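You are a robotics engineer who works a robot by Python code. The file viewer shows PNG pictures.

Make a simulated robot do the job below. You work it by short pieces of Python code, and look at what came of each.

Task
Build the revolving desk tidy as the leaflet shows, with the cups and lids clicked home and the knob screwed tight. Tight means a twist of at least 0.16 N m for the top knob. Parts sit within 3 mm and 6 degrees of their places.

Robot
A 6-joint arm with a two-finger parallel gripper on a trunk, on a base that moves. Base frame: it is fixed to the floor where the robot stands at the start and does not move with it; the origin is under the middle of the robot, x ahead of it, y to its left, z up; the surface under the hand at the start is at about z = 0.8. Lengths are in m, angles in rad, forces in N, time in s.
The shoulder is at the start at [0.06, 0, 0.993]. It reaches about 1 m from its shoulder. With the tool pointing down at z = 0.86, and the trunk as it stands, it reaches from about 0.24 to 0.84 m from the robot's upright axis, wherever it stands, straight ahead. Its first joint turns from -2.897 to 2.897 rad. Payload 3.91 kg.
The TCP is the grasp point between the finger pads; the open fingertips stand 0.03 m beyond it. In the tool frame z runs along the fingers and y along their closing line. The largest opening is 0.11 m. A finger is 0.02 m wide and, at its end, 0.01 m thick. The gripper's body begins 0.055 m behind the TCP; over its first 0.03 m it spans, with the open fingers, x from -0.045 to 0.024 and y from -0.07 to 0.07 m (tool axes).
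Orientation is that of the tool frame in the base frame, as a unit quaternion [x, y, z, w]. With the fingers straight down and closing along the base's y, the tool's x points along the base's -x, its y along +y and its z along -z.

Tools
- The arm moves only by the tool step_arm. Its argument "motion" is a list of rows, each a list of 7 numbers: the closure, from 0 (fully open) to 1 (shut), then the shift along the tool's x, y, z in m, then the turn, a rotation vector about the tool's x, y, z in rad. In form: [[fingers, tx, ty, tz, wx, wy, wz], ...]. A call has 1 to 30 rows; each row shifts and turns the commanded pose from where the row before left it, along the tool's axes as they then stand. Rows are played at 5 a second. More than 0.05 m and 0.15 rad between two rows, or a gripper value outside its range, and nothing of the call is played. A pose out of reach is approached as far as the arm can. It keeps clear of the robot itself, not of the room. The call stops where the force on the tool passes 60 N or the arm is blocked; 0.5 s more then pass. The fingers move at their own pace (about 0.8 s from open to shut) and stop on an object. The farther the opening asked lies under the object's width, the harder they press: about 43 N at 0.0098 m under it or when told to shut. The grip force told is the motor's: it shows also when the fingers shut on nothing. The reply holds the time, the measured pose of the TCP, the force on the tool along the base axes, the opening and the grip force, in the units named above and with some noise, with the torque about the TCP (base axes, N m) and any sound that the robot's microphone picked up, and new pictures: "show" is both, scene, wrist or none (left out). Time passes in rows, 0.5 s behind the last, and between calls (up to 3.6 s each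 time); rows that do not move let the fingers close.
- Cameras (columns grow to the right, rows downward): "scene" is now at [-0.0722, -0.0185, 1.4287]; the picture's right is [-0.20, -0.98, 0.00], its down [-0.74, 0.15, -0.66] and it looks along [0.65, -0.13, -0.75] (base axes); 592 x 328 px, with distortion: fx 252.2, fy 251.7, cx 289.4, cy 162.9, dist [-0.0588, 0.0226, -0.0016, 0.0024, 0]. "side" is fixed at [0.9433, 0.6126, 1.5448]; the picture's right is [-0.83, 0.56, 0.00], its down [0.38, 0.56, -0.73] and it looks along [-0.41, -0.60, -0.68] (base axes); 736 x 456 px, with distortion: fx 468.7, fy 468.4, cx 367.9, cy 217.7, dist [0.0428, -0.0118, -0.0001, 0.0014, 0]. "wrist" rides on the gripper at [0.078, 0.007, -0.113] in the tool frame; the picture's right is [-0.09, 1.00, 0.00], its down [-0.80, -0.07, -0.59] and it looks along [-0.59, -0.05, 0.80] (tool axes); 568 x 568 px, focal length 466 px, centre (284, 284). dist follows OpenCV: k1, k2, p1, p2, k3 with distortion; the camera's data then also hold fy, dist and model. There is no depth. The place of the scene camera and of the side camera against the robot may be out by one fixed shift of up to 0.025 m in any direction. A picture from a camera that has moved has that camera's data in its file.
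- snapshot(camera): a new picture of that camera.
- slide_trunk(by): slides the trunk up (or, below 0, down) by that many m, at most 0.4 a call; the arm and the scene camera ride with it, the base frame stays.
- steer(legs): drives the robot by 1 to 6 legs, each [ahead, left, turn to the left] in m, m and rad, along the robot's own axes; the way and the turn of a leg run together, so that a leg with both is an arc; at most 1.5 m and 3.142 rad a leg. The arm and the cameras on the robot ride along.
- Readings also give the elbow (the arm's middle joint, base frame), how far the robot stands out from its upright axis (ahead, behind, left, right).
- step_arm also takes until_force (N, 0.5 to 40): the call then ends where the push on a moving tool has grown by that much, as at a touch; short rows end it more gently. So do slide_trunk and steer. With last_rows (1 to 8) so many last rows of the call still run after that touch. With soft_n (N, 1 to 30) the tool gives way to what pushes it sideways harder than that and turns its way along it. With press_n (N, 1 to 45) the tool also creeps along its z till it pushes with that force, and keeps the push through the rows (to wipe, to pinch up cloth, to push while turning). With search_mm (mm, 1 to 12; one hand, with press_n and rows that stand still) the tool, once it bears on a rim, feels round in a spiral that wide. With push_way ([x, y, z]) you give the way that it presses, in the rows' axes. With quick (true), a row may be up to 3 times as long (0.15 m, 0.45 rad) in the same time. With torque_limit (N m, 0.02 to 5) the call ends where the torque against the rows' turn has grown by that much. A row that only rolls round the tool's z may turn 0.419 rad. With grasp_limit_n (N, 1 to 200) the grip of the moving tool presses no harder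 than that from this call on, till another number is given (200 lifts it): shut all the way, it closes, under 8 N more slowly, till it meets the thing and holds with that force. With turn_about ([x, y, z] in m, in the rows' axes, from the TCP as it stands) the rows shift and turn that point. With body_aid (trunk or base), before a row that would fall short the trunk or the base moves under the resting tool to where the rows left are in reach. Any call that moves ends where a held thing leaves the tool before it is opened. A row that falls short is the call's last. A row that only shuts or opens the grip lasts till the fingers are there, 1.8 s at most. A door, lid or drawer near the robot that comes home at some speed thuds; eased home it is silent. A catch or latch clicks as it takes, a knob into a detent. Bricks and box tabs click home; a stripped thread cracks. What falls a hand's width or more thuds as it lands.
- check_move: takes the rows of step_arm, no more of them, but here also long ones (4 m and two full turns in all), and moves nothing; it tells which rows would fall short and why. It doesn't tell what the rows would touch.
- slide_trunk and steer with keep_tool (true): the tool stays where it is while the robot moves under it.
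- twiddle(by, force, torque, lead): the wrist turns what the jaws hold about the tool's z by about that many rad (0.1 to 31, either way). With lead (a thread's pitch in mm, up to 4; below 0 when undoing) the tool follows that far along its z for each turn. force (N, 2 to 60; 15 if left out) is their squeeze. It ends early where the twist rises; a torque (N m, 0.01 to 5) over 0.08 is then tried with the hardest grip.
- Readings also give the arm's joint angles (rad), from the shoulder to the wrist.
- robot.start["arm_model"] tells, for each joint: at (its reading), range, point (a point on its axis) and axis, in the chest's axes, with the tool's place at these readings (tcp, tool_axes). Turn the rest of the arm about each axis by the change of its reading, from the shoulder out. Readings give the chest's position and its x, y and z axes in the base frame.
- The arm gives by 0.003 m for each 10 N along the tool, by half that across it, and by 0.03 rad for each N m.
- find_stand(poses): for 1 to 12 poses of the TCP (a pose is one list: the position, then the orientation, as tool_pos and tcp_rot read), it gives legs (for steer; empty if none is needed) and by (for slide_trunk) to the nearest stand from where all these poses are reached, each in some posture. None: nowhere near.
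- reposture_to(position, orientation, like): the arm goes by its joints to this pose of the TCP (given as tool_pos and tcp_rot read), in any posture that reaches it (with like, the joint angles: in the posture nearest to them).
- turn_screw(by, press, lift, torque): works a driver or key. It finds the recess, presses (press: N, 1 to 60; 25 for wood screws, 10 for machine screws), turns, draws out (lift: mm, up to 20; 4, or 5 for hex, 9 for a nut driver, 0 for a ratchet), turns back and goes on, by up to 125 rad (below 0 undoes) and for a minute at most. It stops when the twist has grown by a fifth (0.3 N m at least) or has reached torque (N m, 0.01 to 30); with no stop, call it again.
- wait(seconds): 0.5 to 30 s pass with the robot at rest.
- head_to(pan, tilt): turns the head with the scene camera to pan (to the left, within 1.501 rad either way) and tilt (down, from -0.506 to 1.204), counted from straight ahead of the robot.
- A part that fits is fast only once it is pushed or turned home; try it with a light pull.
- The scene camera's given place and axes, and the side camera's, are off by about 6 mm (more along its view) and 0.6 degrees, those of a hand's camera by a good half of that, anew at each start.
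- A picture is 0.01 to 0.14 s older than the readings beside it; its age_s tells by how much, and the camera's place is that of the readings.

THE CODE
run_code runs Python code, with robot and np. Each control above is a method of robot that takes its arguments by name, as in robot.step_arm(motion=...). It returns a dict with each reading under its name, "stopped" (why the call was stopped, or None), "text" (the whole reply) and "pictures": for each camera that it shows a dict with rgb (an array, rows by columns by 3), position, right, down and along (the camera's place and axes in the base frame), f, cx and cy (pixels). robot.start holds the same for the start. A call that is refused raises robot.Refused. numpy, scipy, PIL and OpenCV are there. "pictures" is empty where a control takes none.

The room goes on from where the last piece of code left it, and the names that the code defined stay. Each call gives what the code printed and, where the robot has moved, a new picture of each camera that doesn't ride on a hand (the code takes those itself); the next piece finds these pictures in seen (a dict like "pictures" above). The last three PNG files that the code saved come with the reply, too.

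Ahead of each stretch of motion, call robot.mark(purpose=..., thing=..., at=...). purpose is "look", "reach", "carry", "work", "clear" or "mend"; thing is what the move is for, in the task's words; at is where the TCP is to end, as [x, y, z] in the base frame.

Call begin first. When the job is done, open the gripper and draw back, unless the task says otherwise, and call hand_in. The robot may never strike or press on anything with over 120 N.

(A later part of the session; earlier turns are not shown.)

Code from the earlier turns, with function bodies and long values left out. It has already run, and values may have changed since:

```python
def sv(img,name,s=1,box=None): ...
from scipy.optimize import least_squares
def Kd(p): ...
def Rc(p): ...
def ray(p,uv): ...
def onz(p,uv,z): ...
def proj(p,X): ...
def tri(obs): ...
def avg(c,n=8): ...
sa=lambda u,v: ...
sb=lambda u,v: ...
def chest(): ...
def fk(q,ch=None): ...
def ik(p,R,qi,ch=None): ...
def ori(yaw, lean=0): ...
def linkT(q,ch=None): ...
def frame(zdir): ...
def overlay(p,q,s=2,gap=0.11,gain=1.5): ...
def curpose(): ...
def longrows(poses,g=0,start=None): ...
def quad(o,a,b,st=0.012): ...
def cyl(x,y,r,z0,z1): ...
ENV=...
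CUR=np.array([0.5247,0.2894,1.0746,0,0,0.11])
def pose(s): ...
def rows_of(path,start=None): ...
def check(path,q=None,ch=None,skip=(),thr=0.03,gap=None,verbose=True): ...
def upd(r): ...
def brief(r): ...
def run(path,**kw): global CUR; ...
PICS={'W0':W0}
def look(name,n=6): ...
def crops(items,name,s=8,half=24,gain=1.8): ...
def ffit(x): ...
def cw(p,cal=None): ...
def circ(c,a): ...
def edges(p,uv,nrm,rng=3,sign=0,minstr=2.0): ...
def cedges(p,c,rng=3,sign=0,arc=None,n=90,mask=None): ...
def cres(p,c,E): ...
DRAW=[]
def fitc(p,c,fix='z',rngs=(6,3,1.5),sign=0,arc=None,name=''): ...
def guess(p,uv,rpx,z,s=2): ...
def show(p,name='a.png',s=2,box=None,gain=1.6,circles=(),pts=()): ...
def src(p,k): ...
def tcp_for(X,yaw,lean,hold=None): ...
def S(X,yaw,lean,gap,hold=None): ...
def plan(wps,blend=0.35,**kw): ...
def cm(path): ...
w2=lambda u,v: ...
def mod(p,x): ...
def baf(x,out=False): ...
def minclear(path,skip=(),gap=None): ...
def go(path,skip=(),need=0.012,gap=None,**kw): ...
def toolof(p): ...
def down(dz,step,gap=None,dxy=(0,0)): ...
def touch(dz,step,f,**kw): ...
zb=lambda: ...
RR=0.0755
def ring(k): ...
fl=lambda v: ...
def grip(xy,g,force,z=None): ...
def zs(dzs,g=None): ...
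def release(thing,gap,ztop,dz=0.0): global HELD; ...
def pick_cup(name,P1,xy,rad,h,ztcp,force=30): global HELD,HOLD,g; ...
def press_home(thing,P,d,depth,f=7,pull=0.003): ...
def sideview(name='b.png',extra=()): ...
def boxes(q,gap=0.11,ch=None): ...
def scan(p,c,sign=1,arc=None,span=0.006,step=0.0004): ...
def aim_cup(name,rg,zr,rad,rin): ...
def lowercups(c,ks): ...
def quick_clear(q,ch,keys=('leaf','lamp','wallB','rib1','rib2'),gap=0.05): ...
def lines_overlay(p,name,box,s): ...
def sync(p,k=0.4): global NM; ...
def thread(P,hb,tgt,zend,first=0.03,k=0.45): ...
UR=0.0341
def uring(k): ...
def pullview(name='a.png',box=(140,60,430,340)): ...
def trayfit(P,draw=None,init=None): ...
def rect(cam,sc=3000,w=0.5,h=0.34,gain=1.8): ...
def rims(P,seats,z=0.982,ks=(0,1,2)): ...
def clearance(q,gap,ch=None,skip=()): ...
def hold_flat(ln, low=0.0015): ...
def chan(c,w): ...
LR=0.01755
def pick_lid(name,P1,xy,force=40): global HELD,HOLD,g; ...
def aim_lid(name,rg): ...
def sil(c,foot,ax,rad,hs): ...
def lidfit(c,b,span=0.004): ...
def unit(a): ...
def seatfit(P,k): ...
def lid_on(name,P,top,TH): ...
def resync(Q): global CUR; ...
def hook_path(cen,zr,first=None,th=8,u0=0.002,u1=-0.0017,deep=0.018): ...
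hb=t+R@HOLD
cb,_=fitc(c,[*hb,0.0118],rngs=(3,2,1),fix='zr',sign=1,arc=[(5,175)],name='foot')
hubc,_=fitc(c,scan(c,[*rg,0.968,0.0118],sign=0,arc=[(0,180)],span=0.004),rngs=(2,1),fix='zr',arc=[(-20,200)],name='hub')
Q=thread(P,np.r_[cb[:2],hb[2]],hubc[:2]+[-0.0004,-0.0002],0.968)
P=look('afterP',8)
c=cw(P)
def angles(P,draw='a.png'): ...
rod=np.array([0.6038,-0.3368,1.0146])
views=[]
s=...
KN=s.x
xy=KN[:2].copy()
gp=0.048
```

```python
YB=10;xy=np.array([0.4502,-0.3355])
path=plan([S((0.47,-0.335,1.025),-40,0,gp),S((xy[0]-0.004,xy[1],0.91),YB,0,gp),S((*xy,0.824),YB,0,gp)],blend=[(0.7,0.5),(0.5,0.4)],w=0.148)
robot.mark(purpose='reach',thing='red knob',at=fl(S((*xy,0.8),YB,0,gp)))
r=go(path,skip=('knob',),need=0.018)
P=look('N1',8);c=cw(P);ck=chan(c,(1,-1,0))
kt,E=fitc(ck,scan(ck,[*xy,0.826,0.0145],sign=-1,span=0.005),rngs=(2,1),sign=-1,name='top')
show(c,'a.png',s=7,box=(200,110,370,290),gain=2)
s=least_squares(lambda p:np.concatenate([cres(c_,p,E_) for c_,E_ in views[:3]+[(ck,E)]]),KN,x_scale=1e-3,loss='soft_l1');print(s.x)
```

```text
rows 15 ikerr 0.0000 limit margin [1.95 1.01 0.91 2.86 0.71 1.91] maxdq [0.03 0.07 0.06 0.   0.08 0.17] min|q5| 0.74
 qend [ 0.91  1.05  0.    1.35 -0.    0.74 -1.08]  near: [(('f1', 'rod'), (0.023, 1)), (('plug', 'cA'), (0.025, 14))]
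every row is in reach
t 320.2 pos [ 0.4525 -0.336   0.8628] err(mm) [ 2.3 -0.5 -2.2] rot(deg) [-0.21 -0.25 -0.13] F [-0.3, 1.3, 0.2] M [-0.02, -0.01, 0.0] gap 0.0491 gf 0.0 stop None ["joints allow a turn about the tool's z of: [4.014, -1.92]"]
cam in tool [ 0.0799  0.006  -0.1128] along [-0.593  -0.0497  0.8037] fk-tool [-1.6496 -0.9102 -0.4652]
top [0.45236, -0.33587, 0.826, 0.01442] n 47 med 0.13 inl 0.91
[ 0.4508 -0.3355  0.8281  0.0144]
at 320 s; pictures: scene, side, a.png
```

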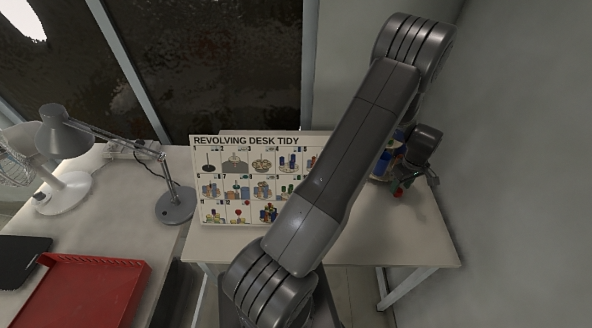

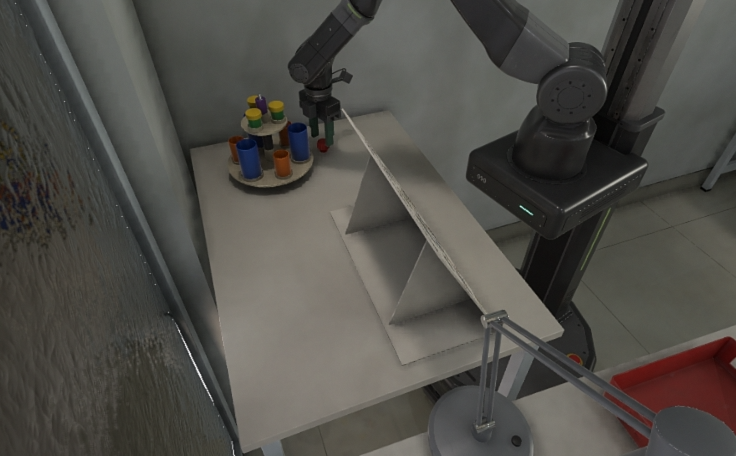

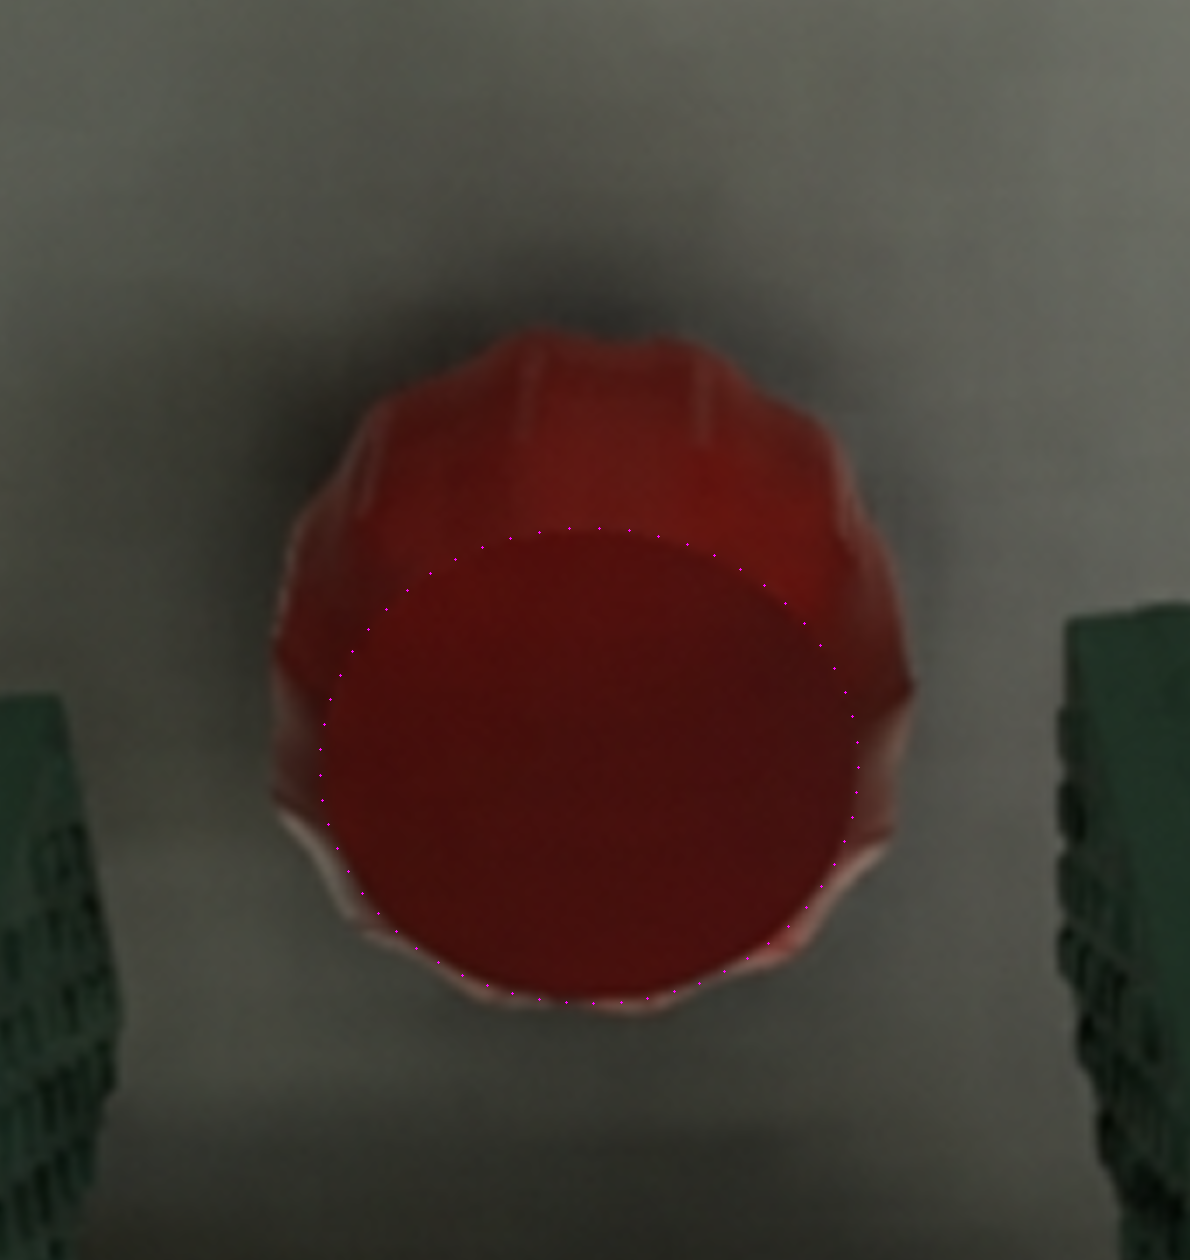

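```python
KH=0.028
def knobfit(c,xy,z,span=0.003):
    ck=chan(c,(1,-1,0))
    return fitc(ck,scan(ck,[*xy,z,0.0143],sign=0,span=span,step=0.0003),rngs=(2,1),sign=0,name='knob top')[0]
kt=knobfit(c,s.x[:2],0.828);DRAW.clear()
sync(P,0.5);CUR[2]=toolof(P)[0][2];g=0.024
r=grip(kt[:2],g,15,0.8395)
P2=look('knob_held',8);c=cw(P2);t,R=toolof(P2)
kt=knobfit(c,kt[:2],0.828);h0=np.r_[kt[:2],0.8];HOLD=R.T@(h0-t);print(HOLD,R[:,2]);show(c,'a.png',s=4,box=(160,100,410,330),gain=2.2)
HELD=(0.018,0.028);ENV.pop('knob');sync(P2)
```

```text
knob top [0.45133, -0.33602, 0.828, 0.01418] n 58 med 0.18 inl 0.93
  landing err [ 1.7 -1.1]
t 323.2 pos [ 0.454  -0.3375  0.8411] err(mm) [ 2.7 -1.5  1.6] rot(deg) [-0.09 -0.24  0.44] F [0.4, -0.4, -0.7] M [0.02, -0.03, -0.04] gap 0.0328 gf 12.5 stop None ['mean force: [-0.19, 0.08, -0.1]', "joints allow a turn about the tool's z of: [4.014, -1.92]"]
cam in tool [ 0.0789  0.0076 -0.1144] along [-0.591  -0.0531  0.805 ] fk-tool [-1.5872  0.4816 -0.4035]
knob top [0.45294, -0.33765, 0.828, 0.01431] n 73 med 0.17 inl 0.95
[ 0.0005 -0.0001  0.0412] [ 0.0038 -0.0023 -1.    ]
  landing err [ 2.7 -1.8]
at 323 s; pictures: scene, side, a.png
```

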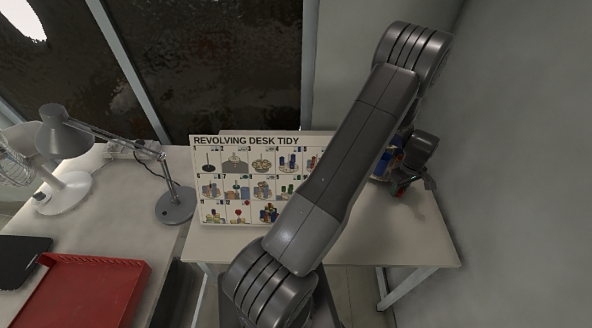

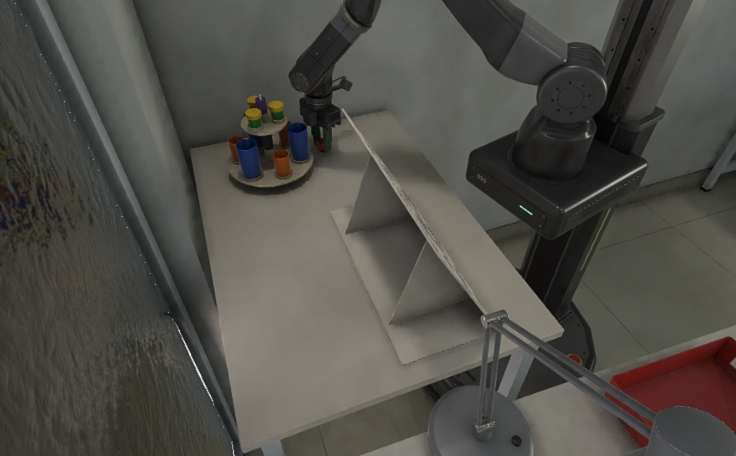

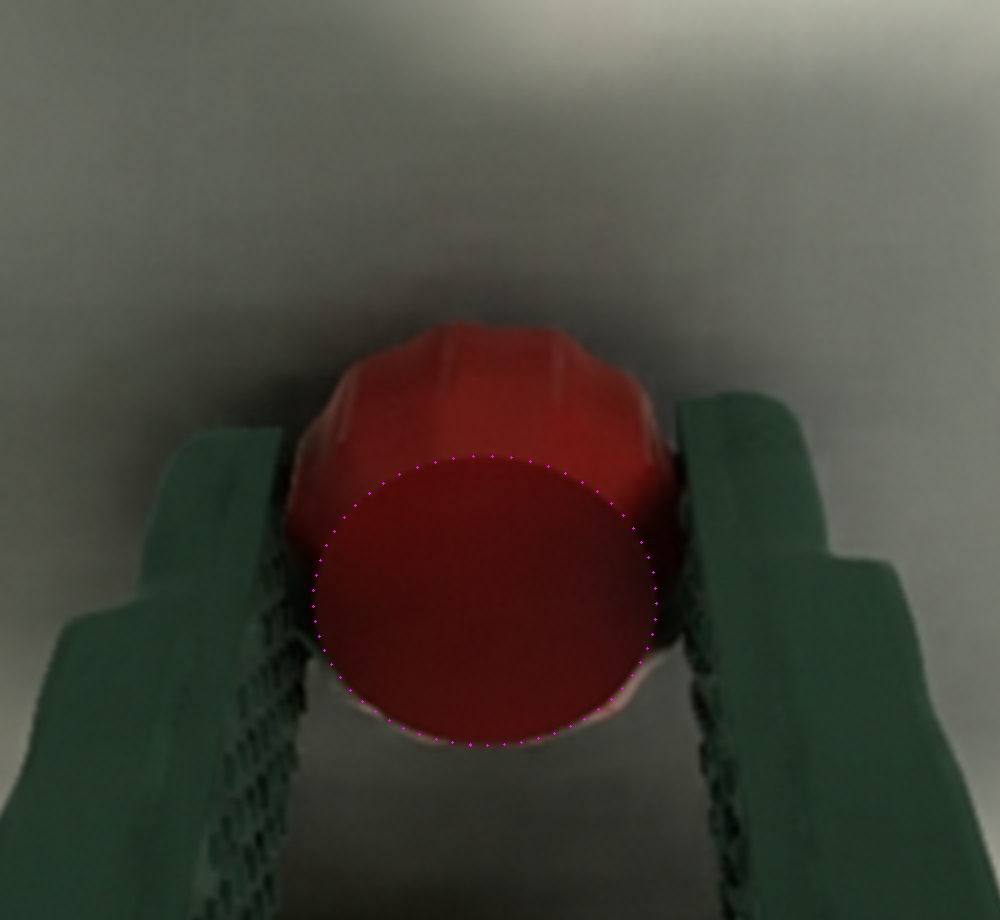

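```python
Y2=100;rg=rod[:2]-[0.001,0]
path=plan([S((h0[0]-0.004,h0[1],0.91),20,0,g),S((0.47,h0[1],1.05),55,0,g),S((*rg,1.07),92,0,g),S((*rg,1.025),Y2,0,g)],blend=[(0.4,0.4),0.55,(0.4,0.65)],w=0.148)
robot.mark(purpose='carry',thing='red knob',at=fl(S((*rod[:2],1.01),Y2,0,g)))
r=go(path,need=0.006)
P=look('knob_aim',8);c=cw(P);t,R=toolof(P);hb=t+R@HOLD;print(hb,R[:,2])
kt=knobfit(c,hb[:2],hb[2]+KH,0.002)
x,seats=trayfit(P,'b.png')
angles(P)
```

```text
rows 14 ikerr 0.0000 limit margin [1.95 0.99 0.86 2.86 0.64 0.53] maxdq [0.03 0.08 0.08 0.   0.09 0.14] min|q5| 0.73
 qend [ 0.73  0.92  0.    0.91 -0.    1.31 -2.47]  near: [(('held', 'rod'), (0.011, 13)), (('f2', 'rod'), (0.022, 13)), (('held', 'sp'), (0.022, 13)), (('f1', 'rod'), (0.023, 13)), (('plug', 'cA'), (0.024, 0)), (('held', 'base'), (0.027, 0))]
every row is in reach
t 326.4 pos [ 0.603  -0.3372  1.0693] err(mm) [ 0.4 -0.9  3.1] rot(deg) [ 0.01 -0.16 -0.02] F [0.0, 0.1, 0.3] M [-0.02, 0.0, -0.01] gap 0.0328 gf 12.6 stop None ["joints allow a turn about the tool's z of: [5.411, -0.524]"]
cam in tool [ 0.0789  0.0063 -0.1142] along [-0.5902 -0.0508  0.8057] fk-tool [-2.4174 -0.8764 -1.7868]
[ 0.603  -0.3383  1.0278] [ 0.0028 -0.0015 -1.    ]
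knob top [0.60293, -0.33804, 1.05576, 0.01431] n 75 med 0.16 inl 0.92
tilt/yaw [-2.41 -0.8  31.39] pos [ 0.605  -0.3382  0.9359] inl 0.69 212 held-seat [ 27.98 -16.55  89.02]
cup0 [0.67222, -0.30038, 0.921, 0.0225] n 46 med 0.17 inl 0.87
cup1 [0.61002, -0.269, 0.891, 0.01539] n 21 med 0.19 inl 0.81
cup2 [0.5375, -0.29839, 0.921, 0.02176] n 36 med 0.26 inl 0.83
cup3 [0.53774, -0.3743, 0.891, 0.01723] n 80 med 0.06 inl 0.96
cup5 [0.66996, -0.37708, 0.891, 0.01716] n 65 med 0.10 inl 1.00
lid0 [0.63756, -0.32501, 0.9845, 0.01755] n 8 med 0.19 inl 0.88
lid1 [0.5754, -0.32048, 0.9845, 0.01755] n 5 med 0.08 inl 1.00
lid2 [0.60628, -0.37112, 0.9845, 0.01755] n 36 med 0.26 inl 0.92
[3, 5] [ 0.6046 -0.3379 28.7965] [ 0.7 -0.  -0.7  0. ]
[0, 1, 2] [ 0.6064 -0.3389 27.6944] [-1.   2.   2.2 -0.2 -1.2 -1.8]
at 326 s; pictures: scene, side, b.png, a.png
```

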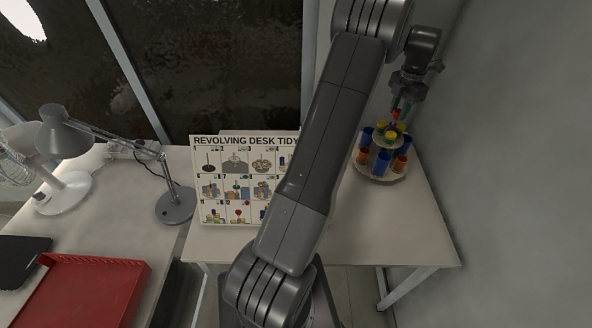

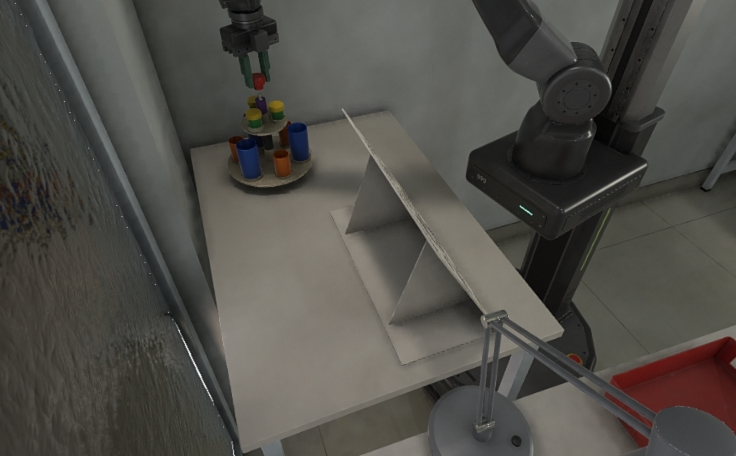

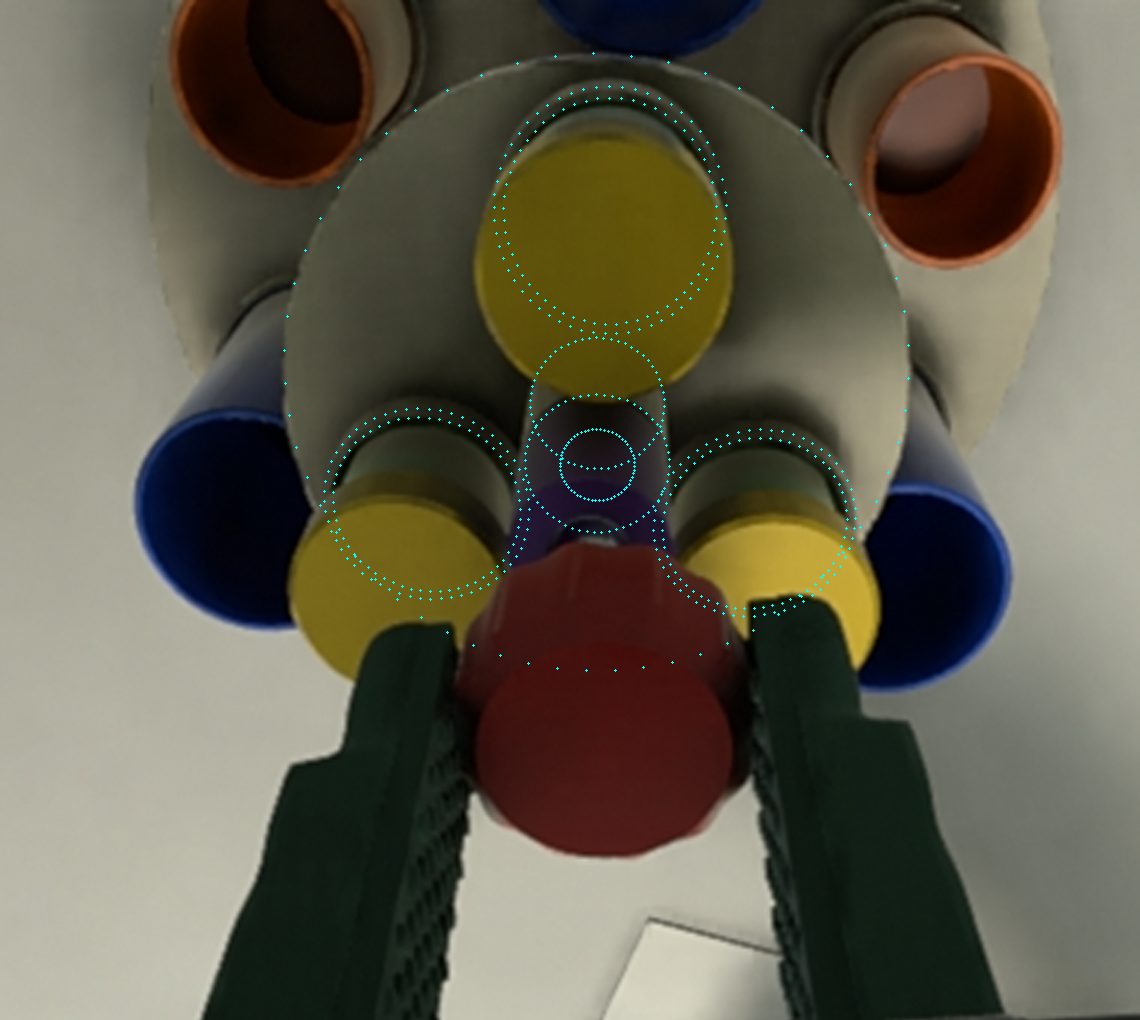

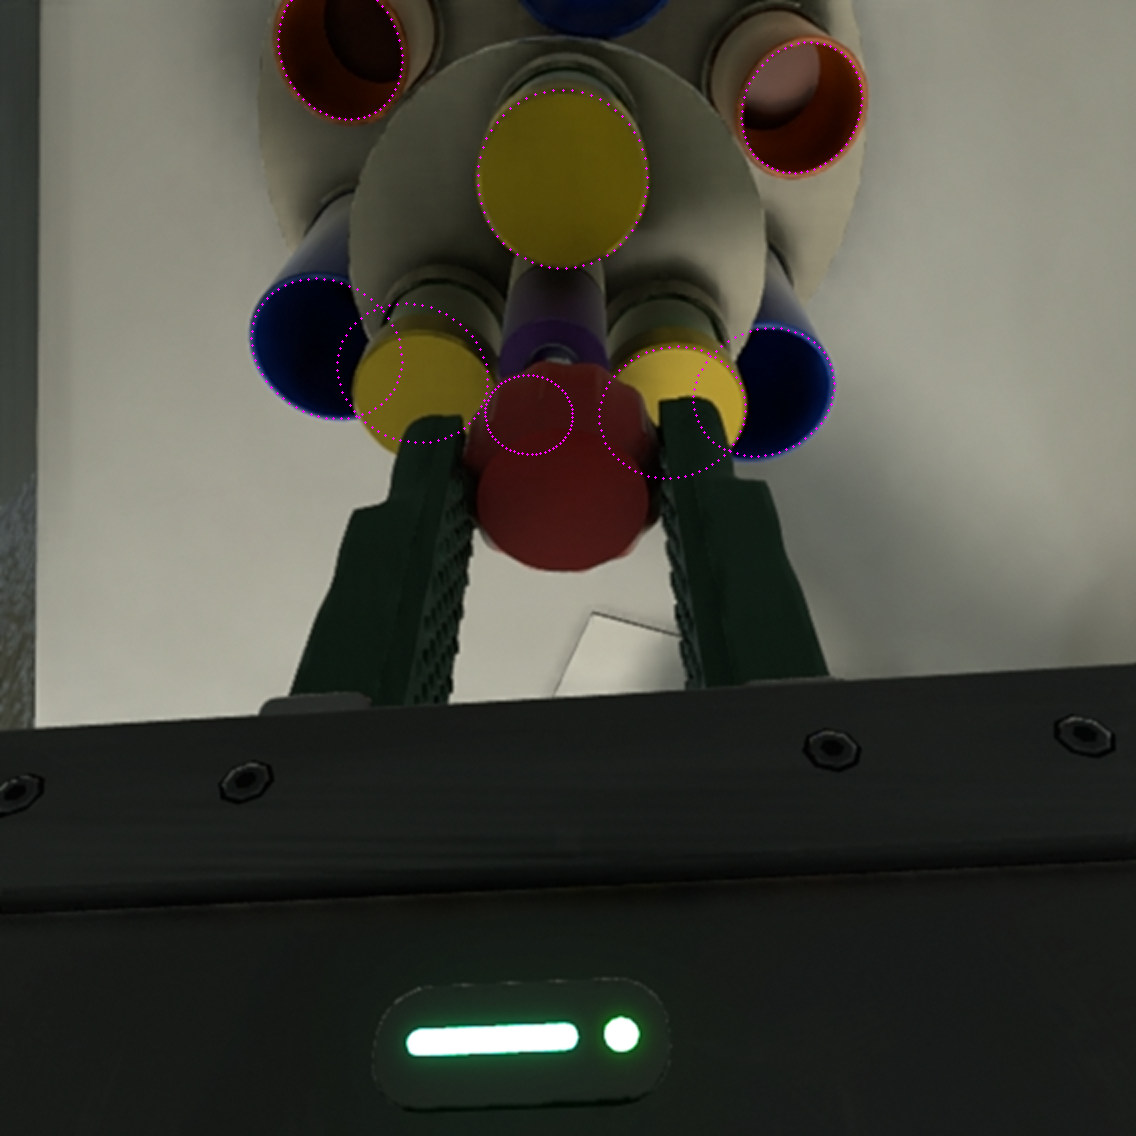

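```python
cp_=chan(c,(0.3,-1,0.7))
cs,_=fitc(cp_,scan(cp_,[0.6045,-0.3376,1.0028,0.0118],sign=-1,arc=[(0,180)],span=0.002,step=0.0002),rngs=(2,1),fix='zr',sign=-1,arc=[(0,180)],name='spacer top')
st_=np.array([0.6043,-0.3376])
pts,l=sil(c,np.r_[cs[:2],0.968],np.array([0,0,1.]),0.012,np.linspace(0.0,0.035,5))
show(c,'a.png',s=12,box=(235,120,325,210),gain=3.5,circles=[[*cs[:2],1.0028,0.0061],[*st_,1.0028,0.004],[*st_,1.0028,0.005]],pts=pts.reshape(-1,3))
c0=cw(PICS['afterP']);cp0=chan(c0,(0.3,-1,0.7))
cs0,_=fitc(cp0,[0.6041,-0.3367,1.0028,0.0118],rngs=(3,2,1),fix='z',sign=-1,arc=[(150,250),(290,390)],name='spacer top before')
cb0,_=fitc(c0,[*cs0[:2],1.0028,0.0061],rngs=(2,1),fix='z',sign=1,arc=[(-30,210)],name='bore before')
show(c0,'b.png',s=12,box=(235,145,325,235),gain=2.5,circles=[[0.60363,-0.33695,1.0028,0.004],[0.60363,-0.33695,1.0028,0.005]])
```

```text
spacer top [0.60518, -0.33787, 1.0028, 0.0118] n 38 med 0.23 inl 0.97
spacer top before [0.60403, -0.33546, 1.0028, 0.01193] n 49 med 0.10 inl 0.98
bore before [0.604, -0.33602, 1.0028, 0.00623] n 57 med 0.19 inl 0.91
at 326 s; pictures: a.png, b.png
```

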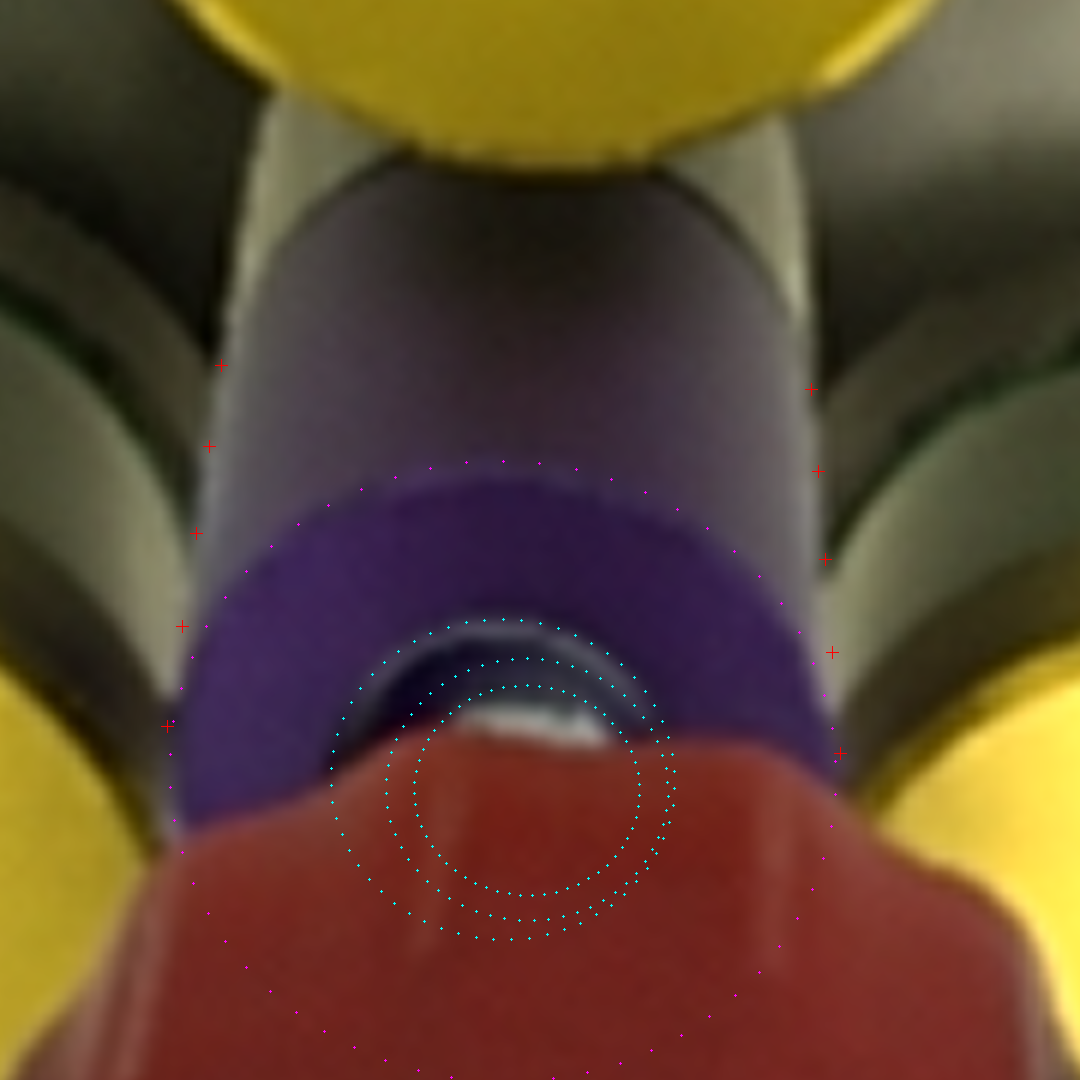

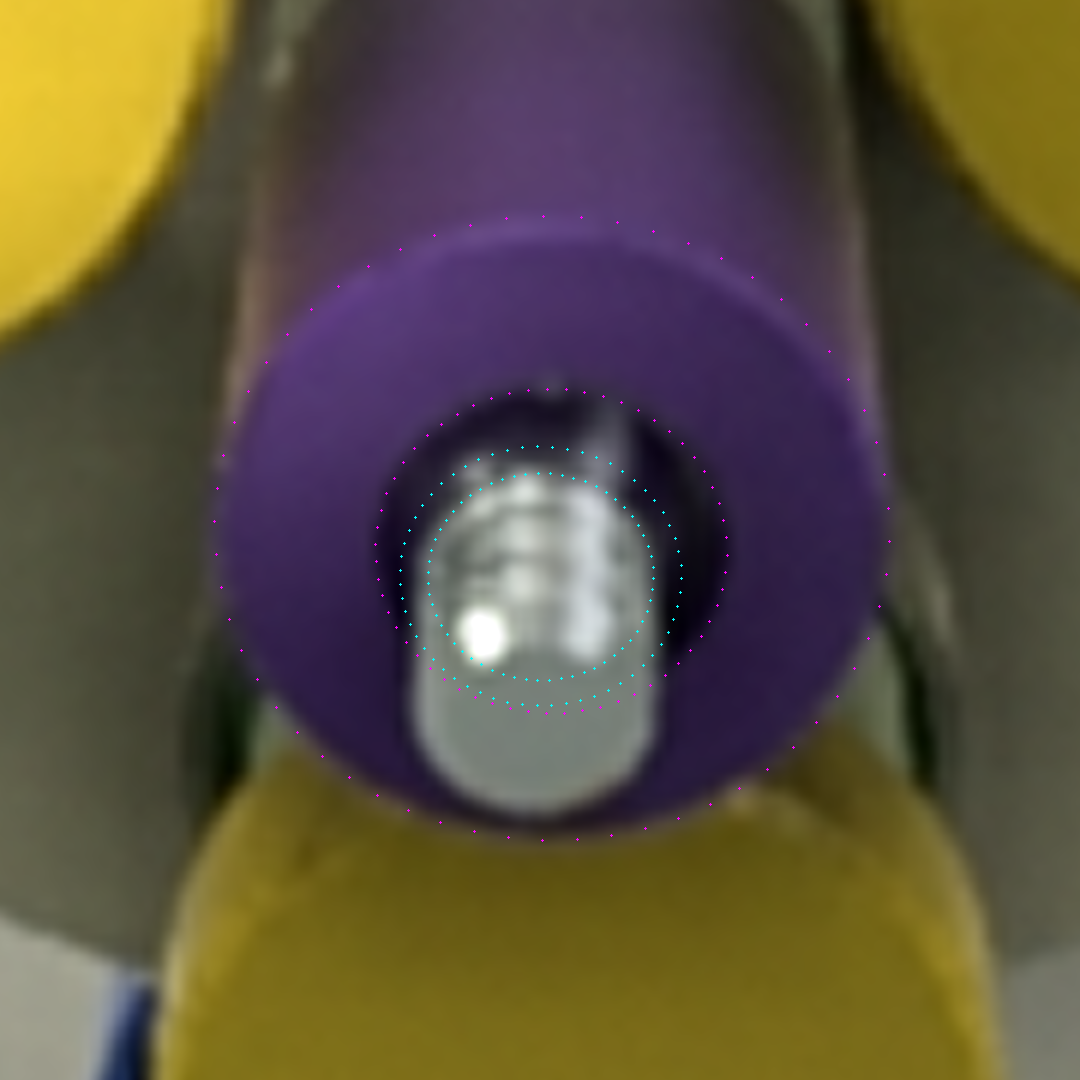

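```python
sync(P,0.45);t=toolof(P)[0];CUR[2]=t[2]
d=np.array([0.6044,-0.3376])-(kt[:2]+hb[:2])/2;dxy=t[:2]+d-CUR[:2];print(d*1e3,dxy*1e3)
dxy=0.5*(d+dxy)
r=touch(hb[2]-0.998,0.0025,4,dxy=dxy)
Q=look('knob_set',8);t,R=toolof(Q);print('bottom',t+R@HOLD,R[:,2]);CUR[2]=t[2]
c=cw(Q);kt=knobfit(c,(t+R@HOLD)[:2],(t+R@HOLD)[2]+KH,0.002);show(c,'a.png',s=4,box=(140,60,430,330),gain=2.6)
Dn=avg('side');sv(np.clip(Dn['rgb']*2,0,255),'b.png',10,(215,45,305,135))
```

```text
landing err [ 0.9 -2. ]
[1.4464 0.5478] [ 1.8816 -0.3581]
t 328.3 pos [ 0.6061 -0.3359  1.0564] err(mm) [ 2.2  0.8 17.2] rot(deg) [ 0.01 -0.16 -0.18] F [0.4, -1.0, 0.0] M [0.01, -0.03, 0.01] gap 0.0328 gf 11.7 stop stopped in row 7: the force on the tool changed by as much as was asked; the commanded pose now lies on the row's line, as far along as the tool got ["joints allow a turn about the tool's z of: [5.411, -0.524]", "stopped in row 7: the force on the tool changed by as much as was asked; the commanded pose now lies on the row's line, as far along as the tool got"]
cam in tool [ 0.0779  0.0068 -0.1133] along [-0.5914 -0.0511  0.8048] fk-tool [-1.4056  0.2523 -0.6934]
bottom [ 0.6062 -0.3363  1.0149] [ 0.0032 -0.001  -1.    ]
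knob top [0.60611, -0.33611, 1.0429, 0.01434] n 71 med 0.14 inl 0.93
at 328 s; pictures: scene, side, a.png, b.png
```

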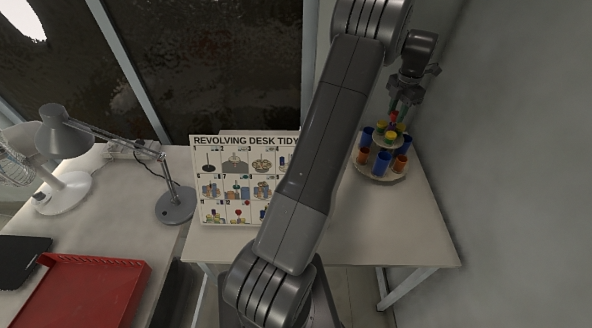

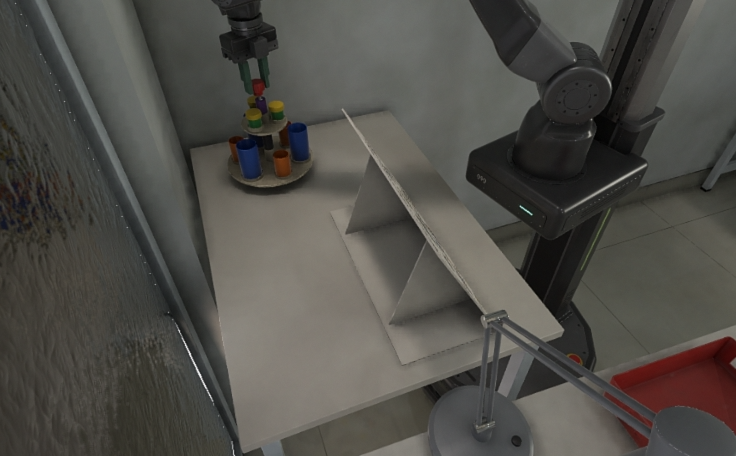

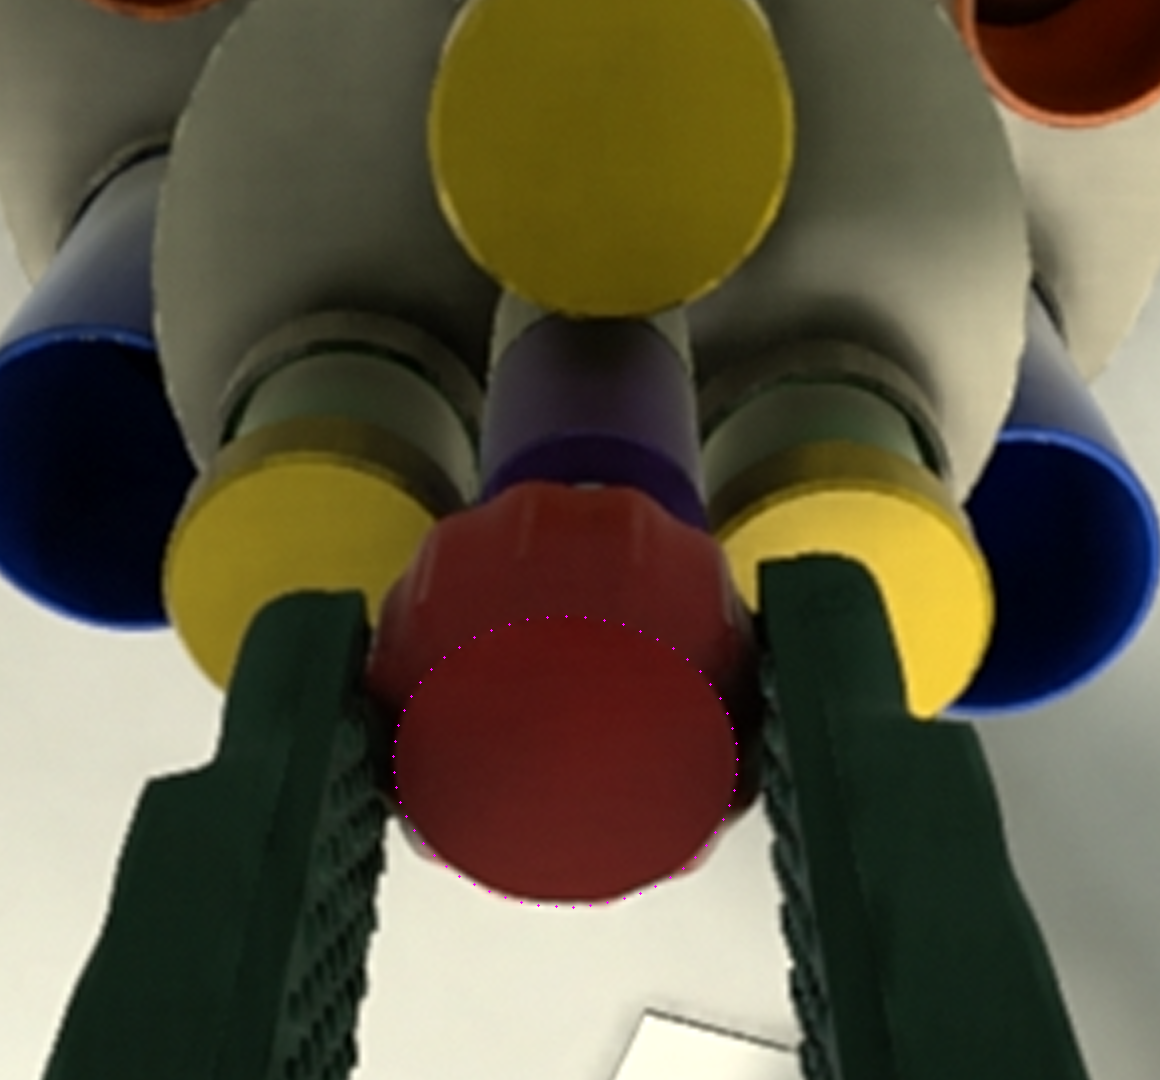

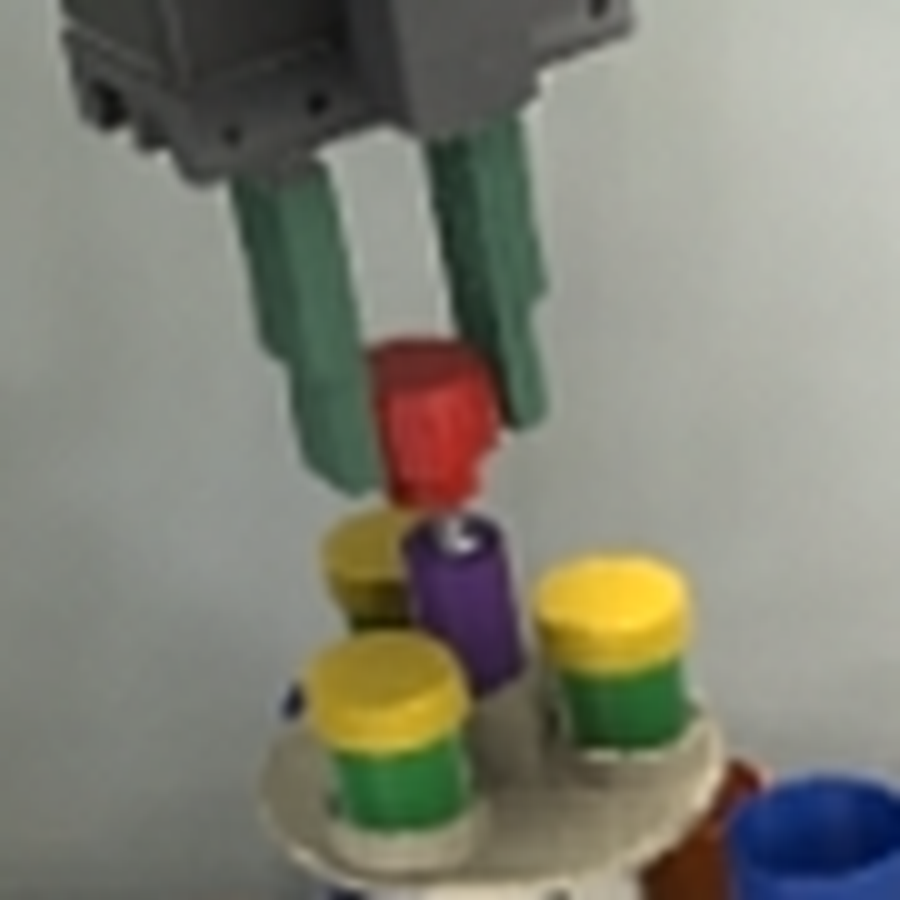

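```python
def stubfit(Q,draw=None):
    c=cw(Q);t,R=toolof(Q);hb=t+R@HOLD;cp_=chan(c,(0.3,-1,0.7))
    cs,_=fitc(cp_,scan(cp_,[0.6048,-0.337,1.0028,0.0118],sign=-1,arc=[(25,155)],span=0.0025,step=0.0002),rngs=(2,1),fix='zr',sign=-1,arc=[(20,160)],name='spacer top')
    cy_=chan(c,(0.5,0.5,-1))
    cl2,_=fitc(cy_,scan(cy_,[*uring(2),0.9845,LR],sign=-1,arc=[(190,350)],span=0.004),rngs=(3,2,1),sign=-1,fix='zr',arc=[(190,350)],name='lid2')
    a=cs[:2]+[0.6044-0.60518,-0.3376+0.33787];b=cl2[:2]+[0.6044-0.60628,-0.3376+0.37112]
    print('stub-knob',(a-hb[:2])*1e3,(b-hb[:2])*1e3)
    if draw: show(c,draw,s=4,box=(140,20,430,300),gain=2.6)
    DRAW.clear();return (a+b)/2-hb[:2]
d=stubfit(Q,'a.png')
```

```text
spacer top [0.60432, -0.33795, 1.0028, 0.0118] n 14 med 0.24 inl 0.93
lid2 [0.60503, -0.37124, 0.9845, 0.01755] n 32 med 0.36 inl 0.81
stub-knob [-2.6357 -1.3531] [-3.0262 -1.3958]
at 328 s; pictures: a.png
```

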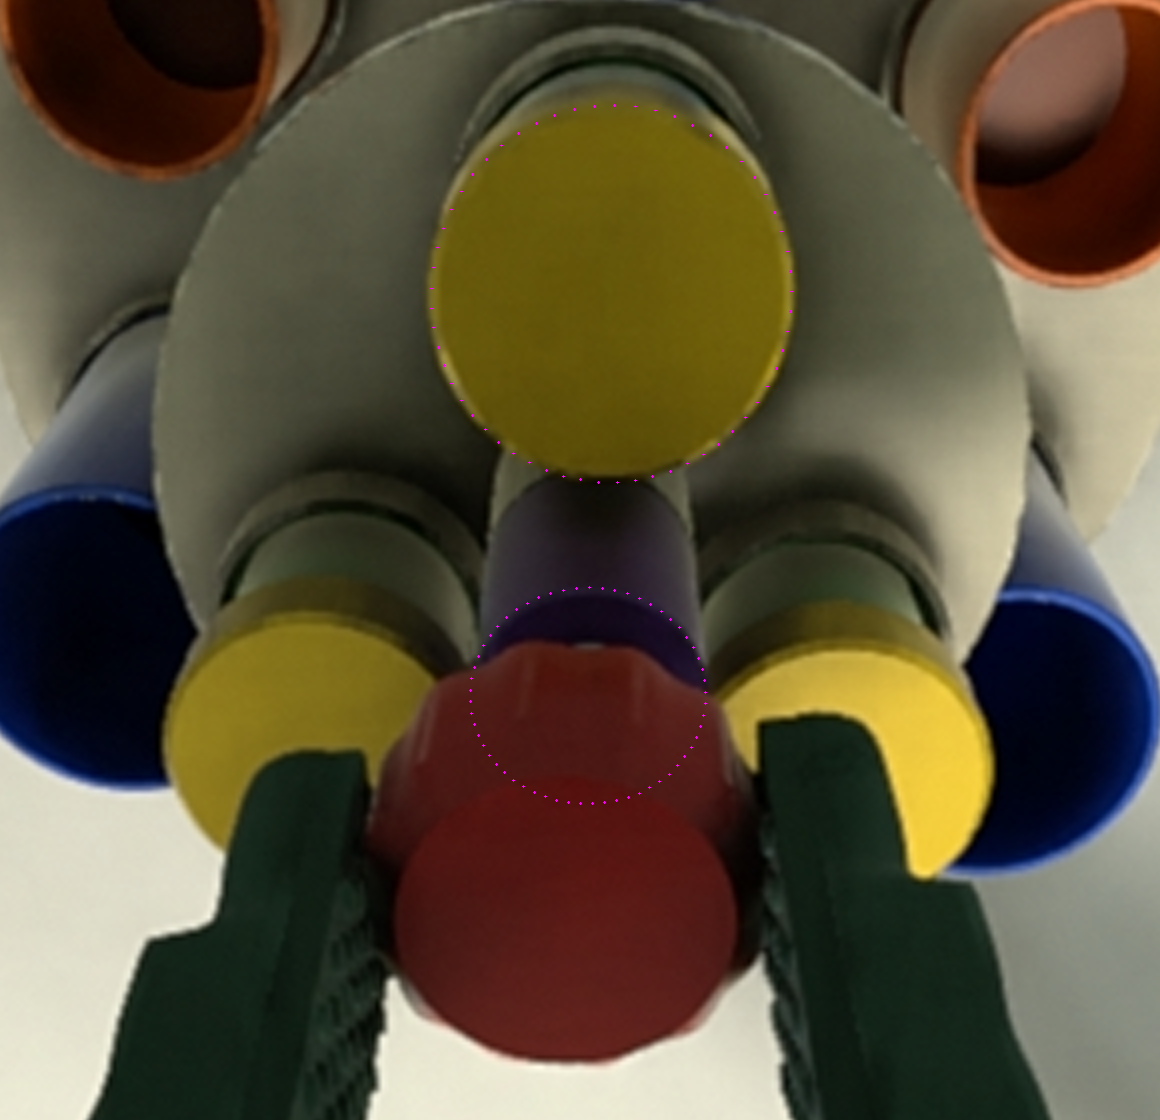

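```python
resync(Q);dxy=np.array([-0.0022,-0.001])
p0=zs([0.0006,0.0006]);p0[0,:2]+=dxy*0.7;p0[1,:2]+=dxy
p1=zs(-np.arange(0.001,0.016,0.002));p1[:,:2]+=dxy
r=run(np.r_[p0,p1],until_force=5)
Q=look('knob_set2',8);t,R=toolof(Q);print('bottom',t+R@HOLD,R[:,2]);resync(Q)
d=stubfit(Q,'a.png');kt=knobfit(cw(Q),(t+R@HOLD)[:2],(t+R@HOLD)[2]+KH,0.002);DRAW.clear()
Dn=avg('side');sv(np.clip(Dn['rgb']*2,0,255),'b.png',10,(215,45,305,135))
```

```text
CUR [ 0.6058 -0.3358  1.0561 99.8442  0.0865  0.024 ]
t 330.3 pos [ 0.6039 -0.3352  1.0497] err(mm) [0.3 1.6 8.6] rot(deg) [ 0.19 -0.22 -0.03] F [3.4, 2.4, 0.7] M [0.02, -0.04, 0.01] gap 0.0328 gf 12.6 stop stopped in row 7: the force on the tool changed by as much as was asked; the commanded pose now lies on the row's line, as far along as the tool got ["joints allow a turn about the tool's z of: [5.411, -0.524]", "stopped in row 7: the force on the tool changed by as much as was asked; the commanded pose now lies on the row's line, as far along as the tool got"]
cam in tool [ 0.0784  0.007  -0.1142] along [-0.5903 -0.0515  0.8055] fk-tool [-2.1664 -1.4869 -0.1412]
bottom [ 0.6038 -0.3362  1.0086] [ 0.0051  0.0001 -1.    ]
CUR [ 0.6034 -0.3357  1.0498 99.8468  0.0449  0.024 ]
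spacer top [0.60364, -0.33936, 1.0028, 0.0118] n 2 med 0.00 inl 1.00
lid2 [0.60563, -0.37121, 0.9845, 0.01755] n 27 med 0.18 inl 0.89
stub-knob [-0.9877 -2.8736] [-0.093  -1.4793]
knob top [0.60375, -0.33607, 1.03659, 0.01432] n 71 med 0.14 inl 0.94
at 330 s; pictures: scene, side, a.png, b.png
```

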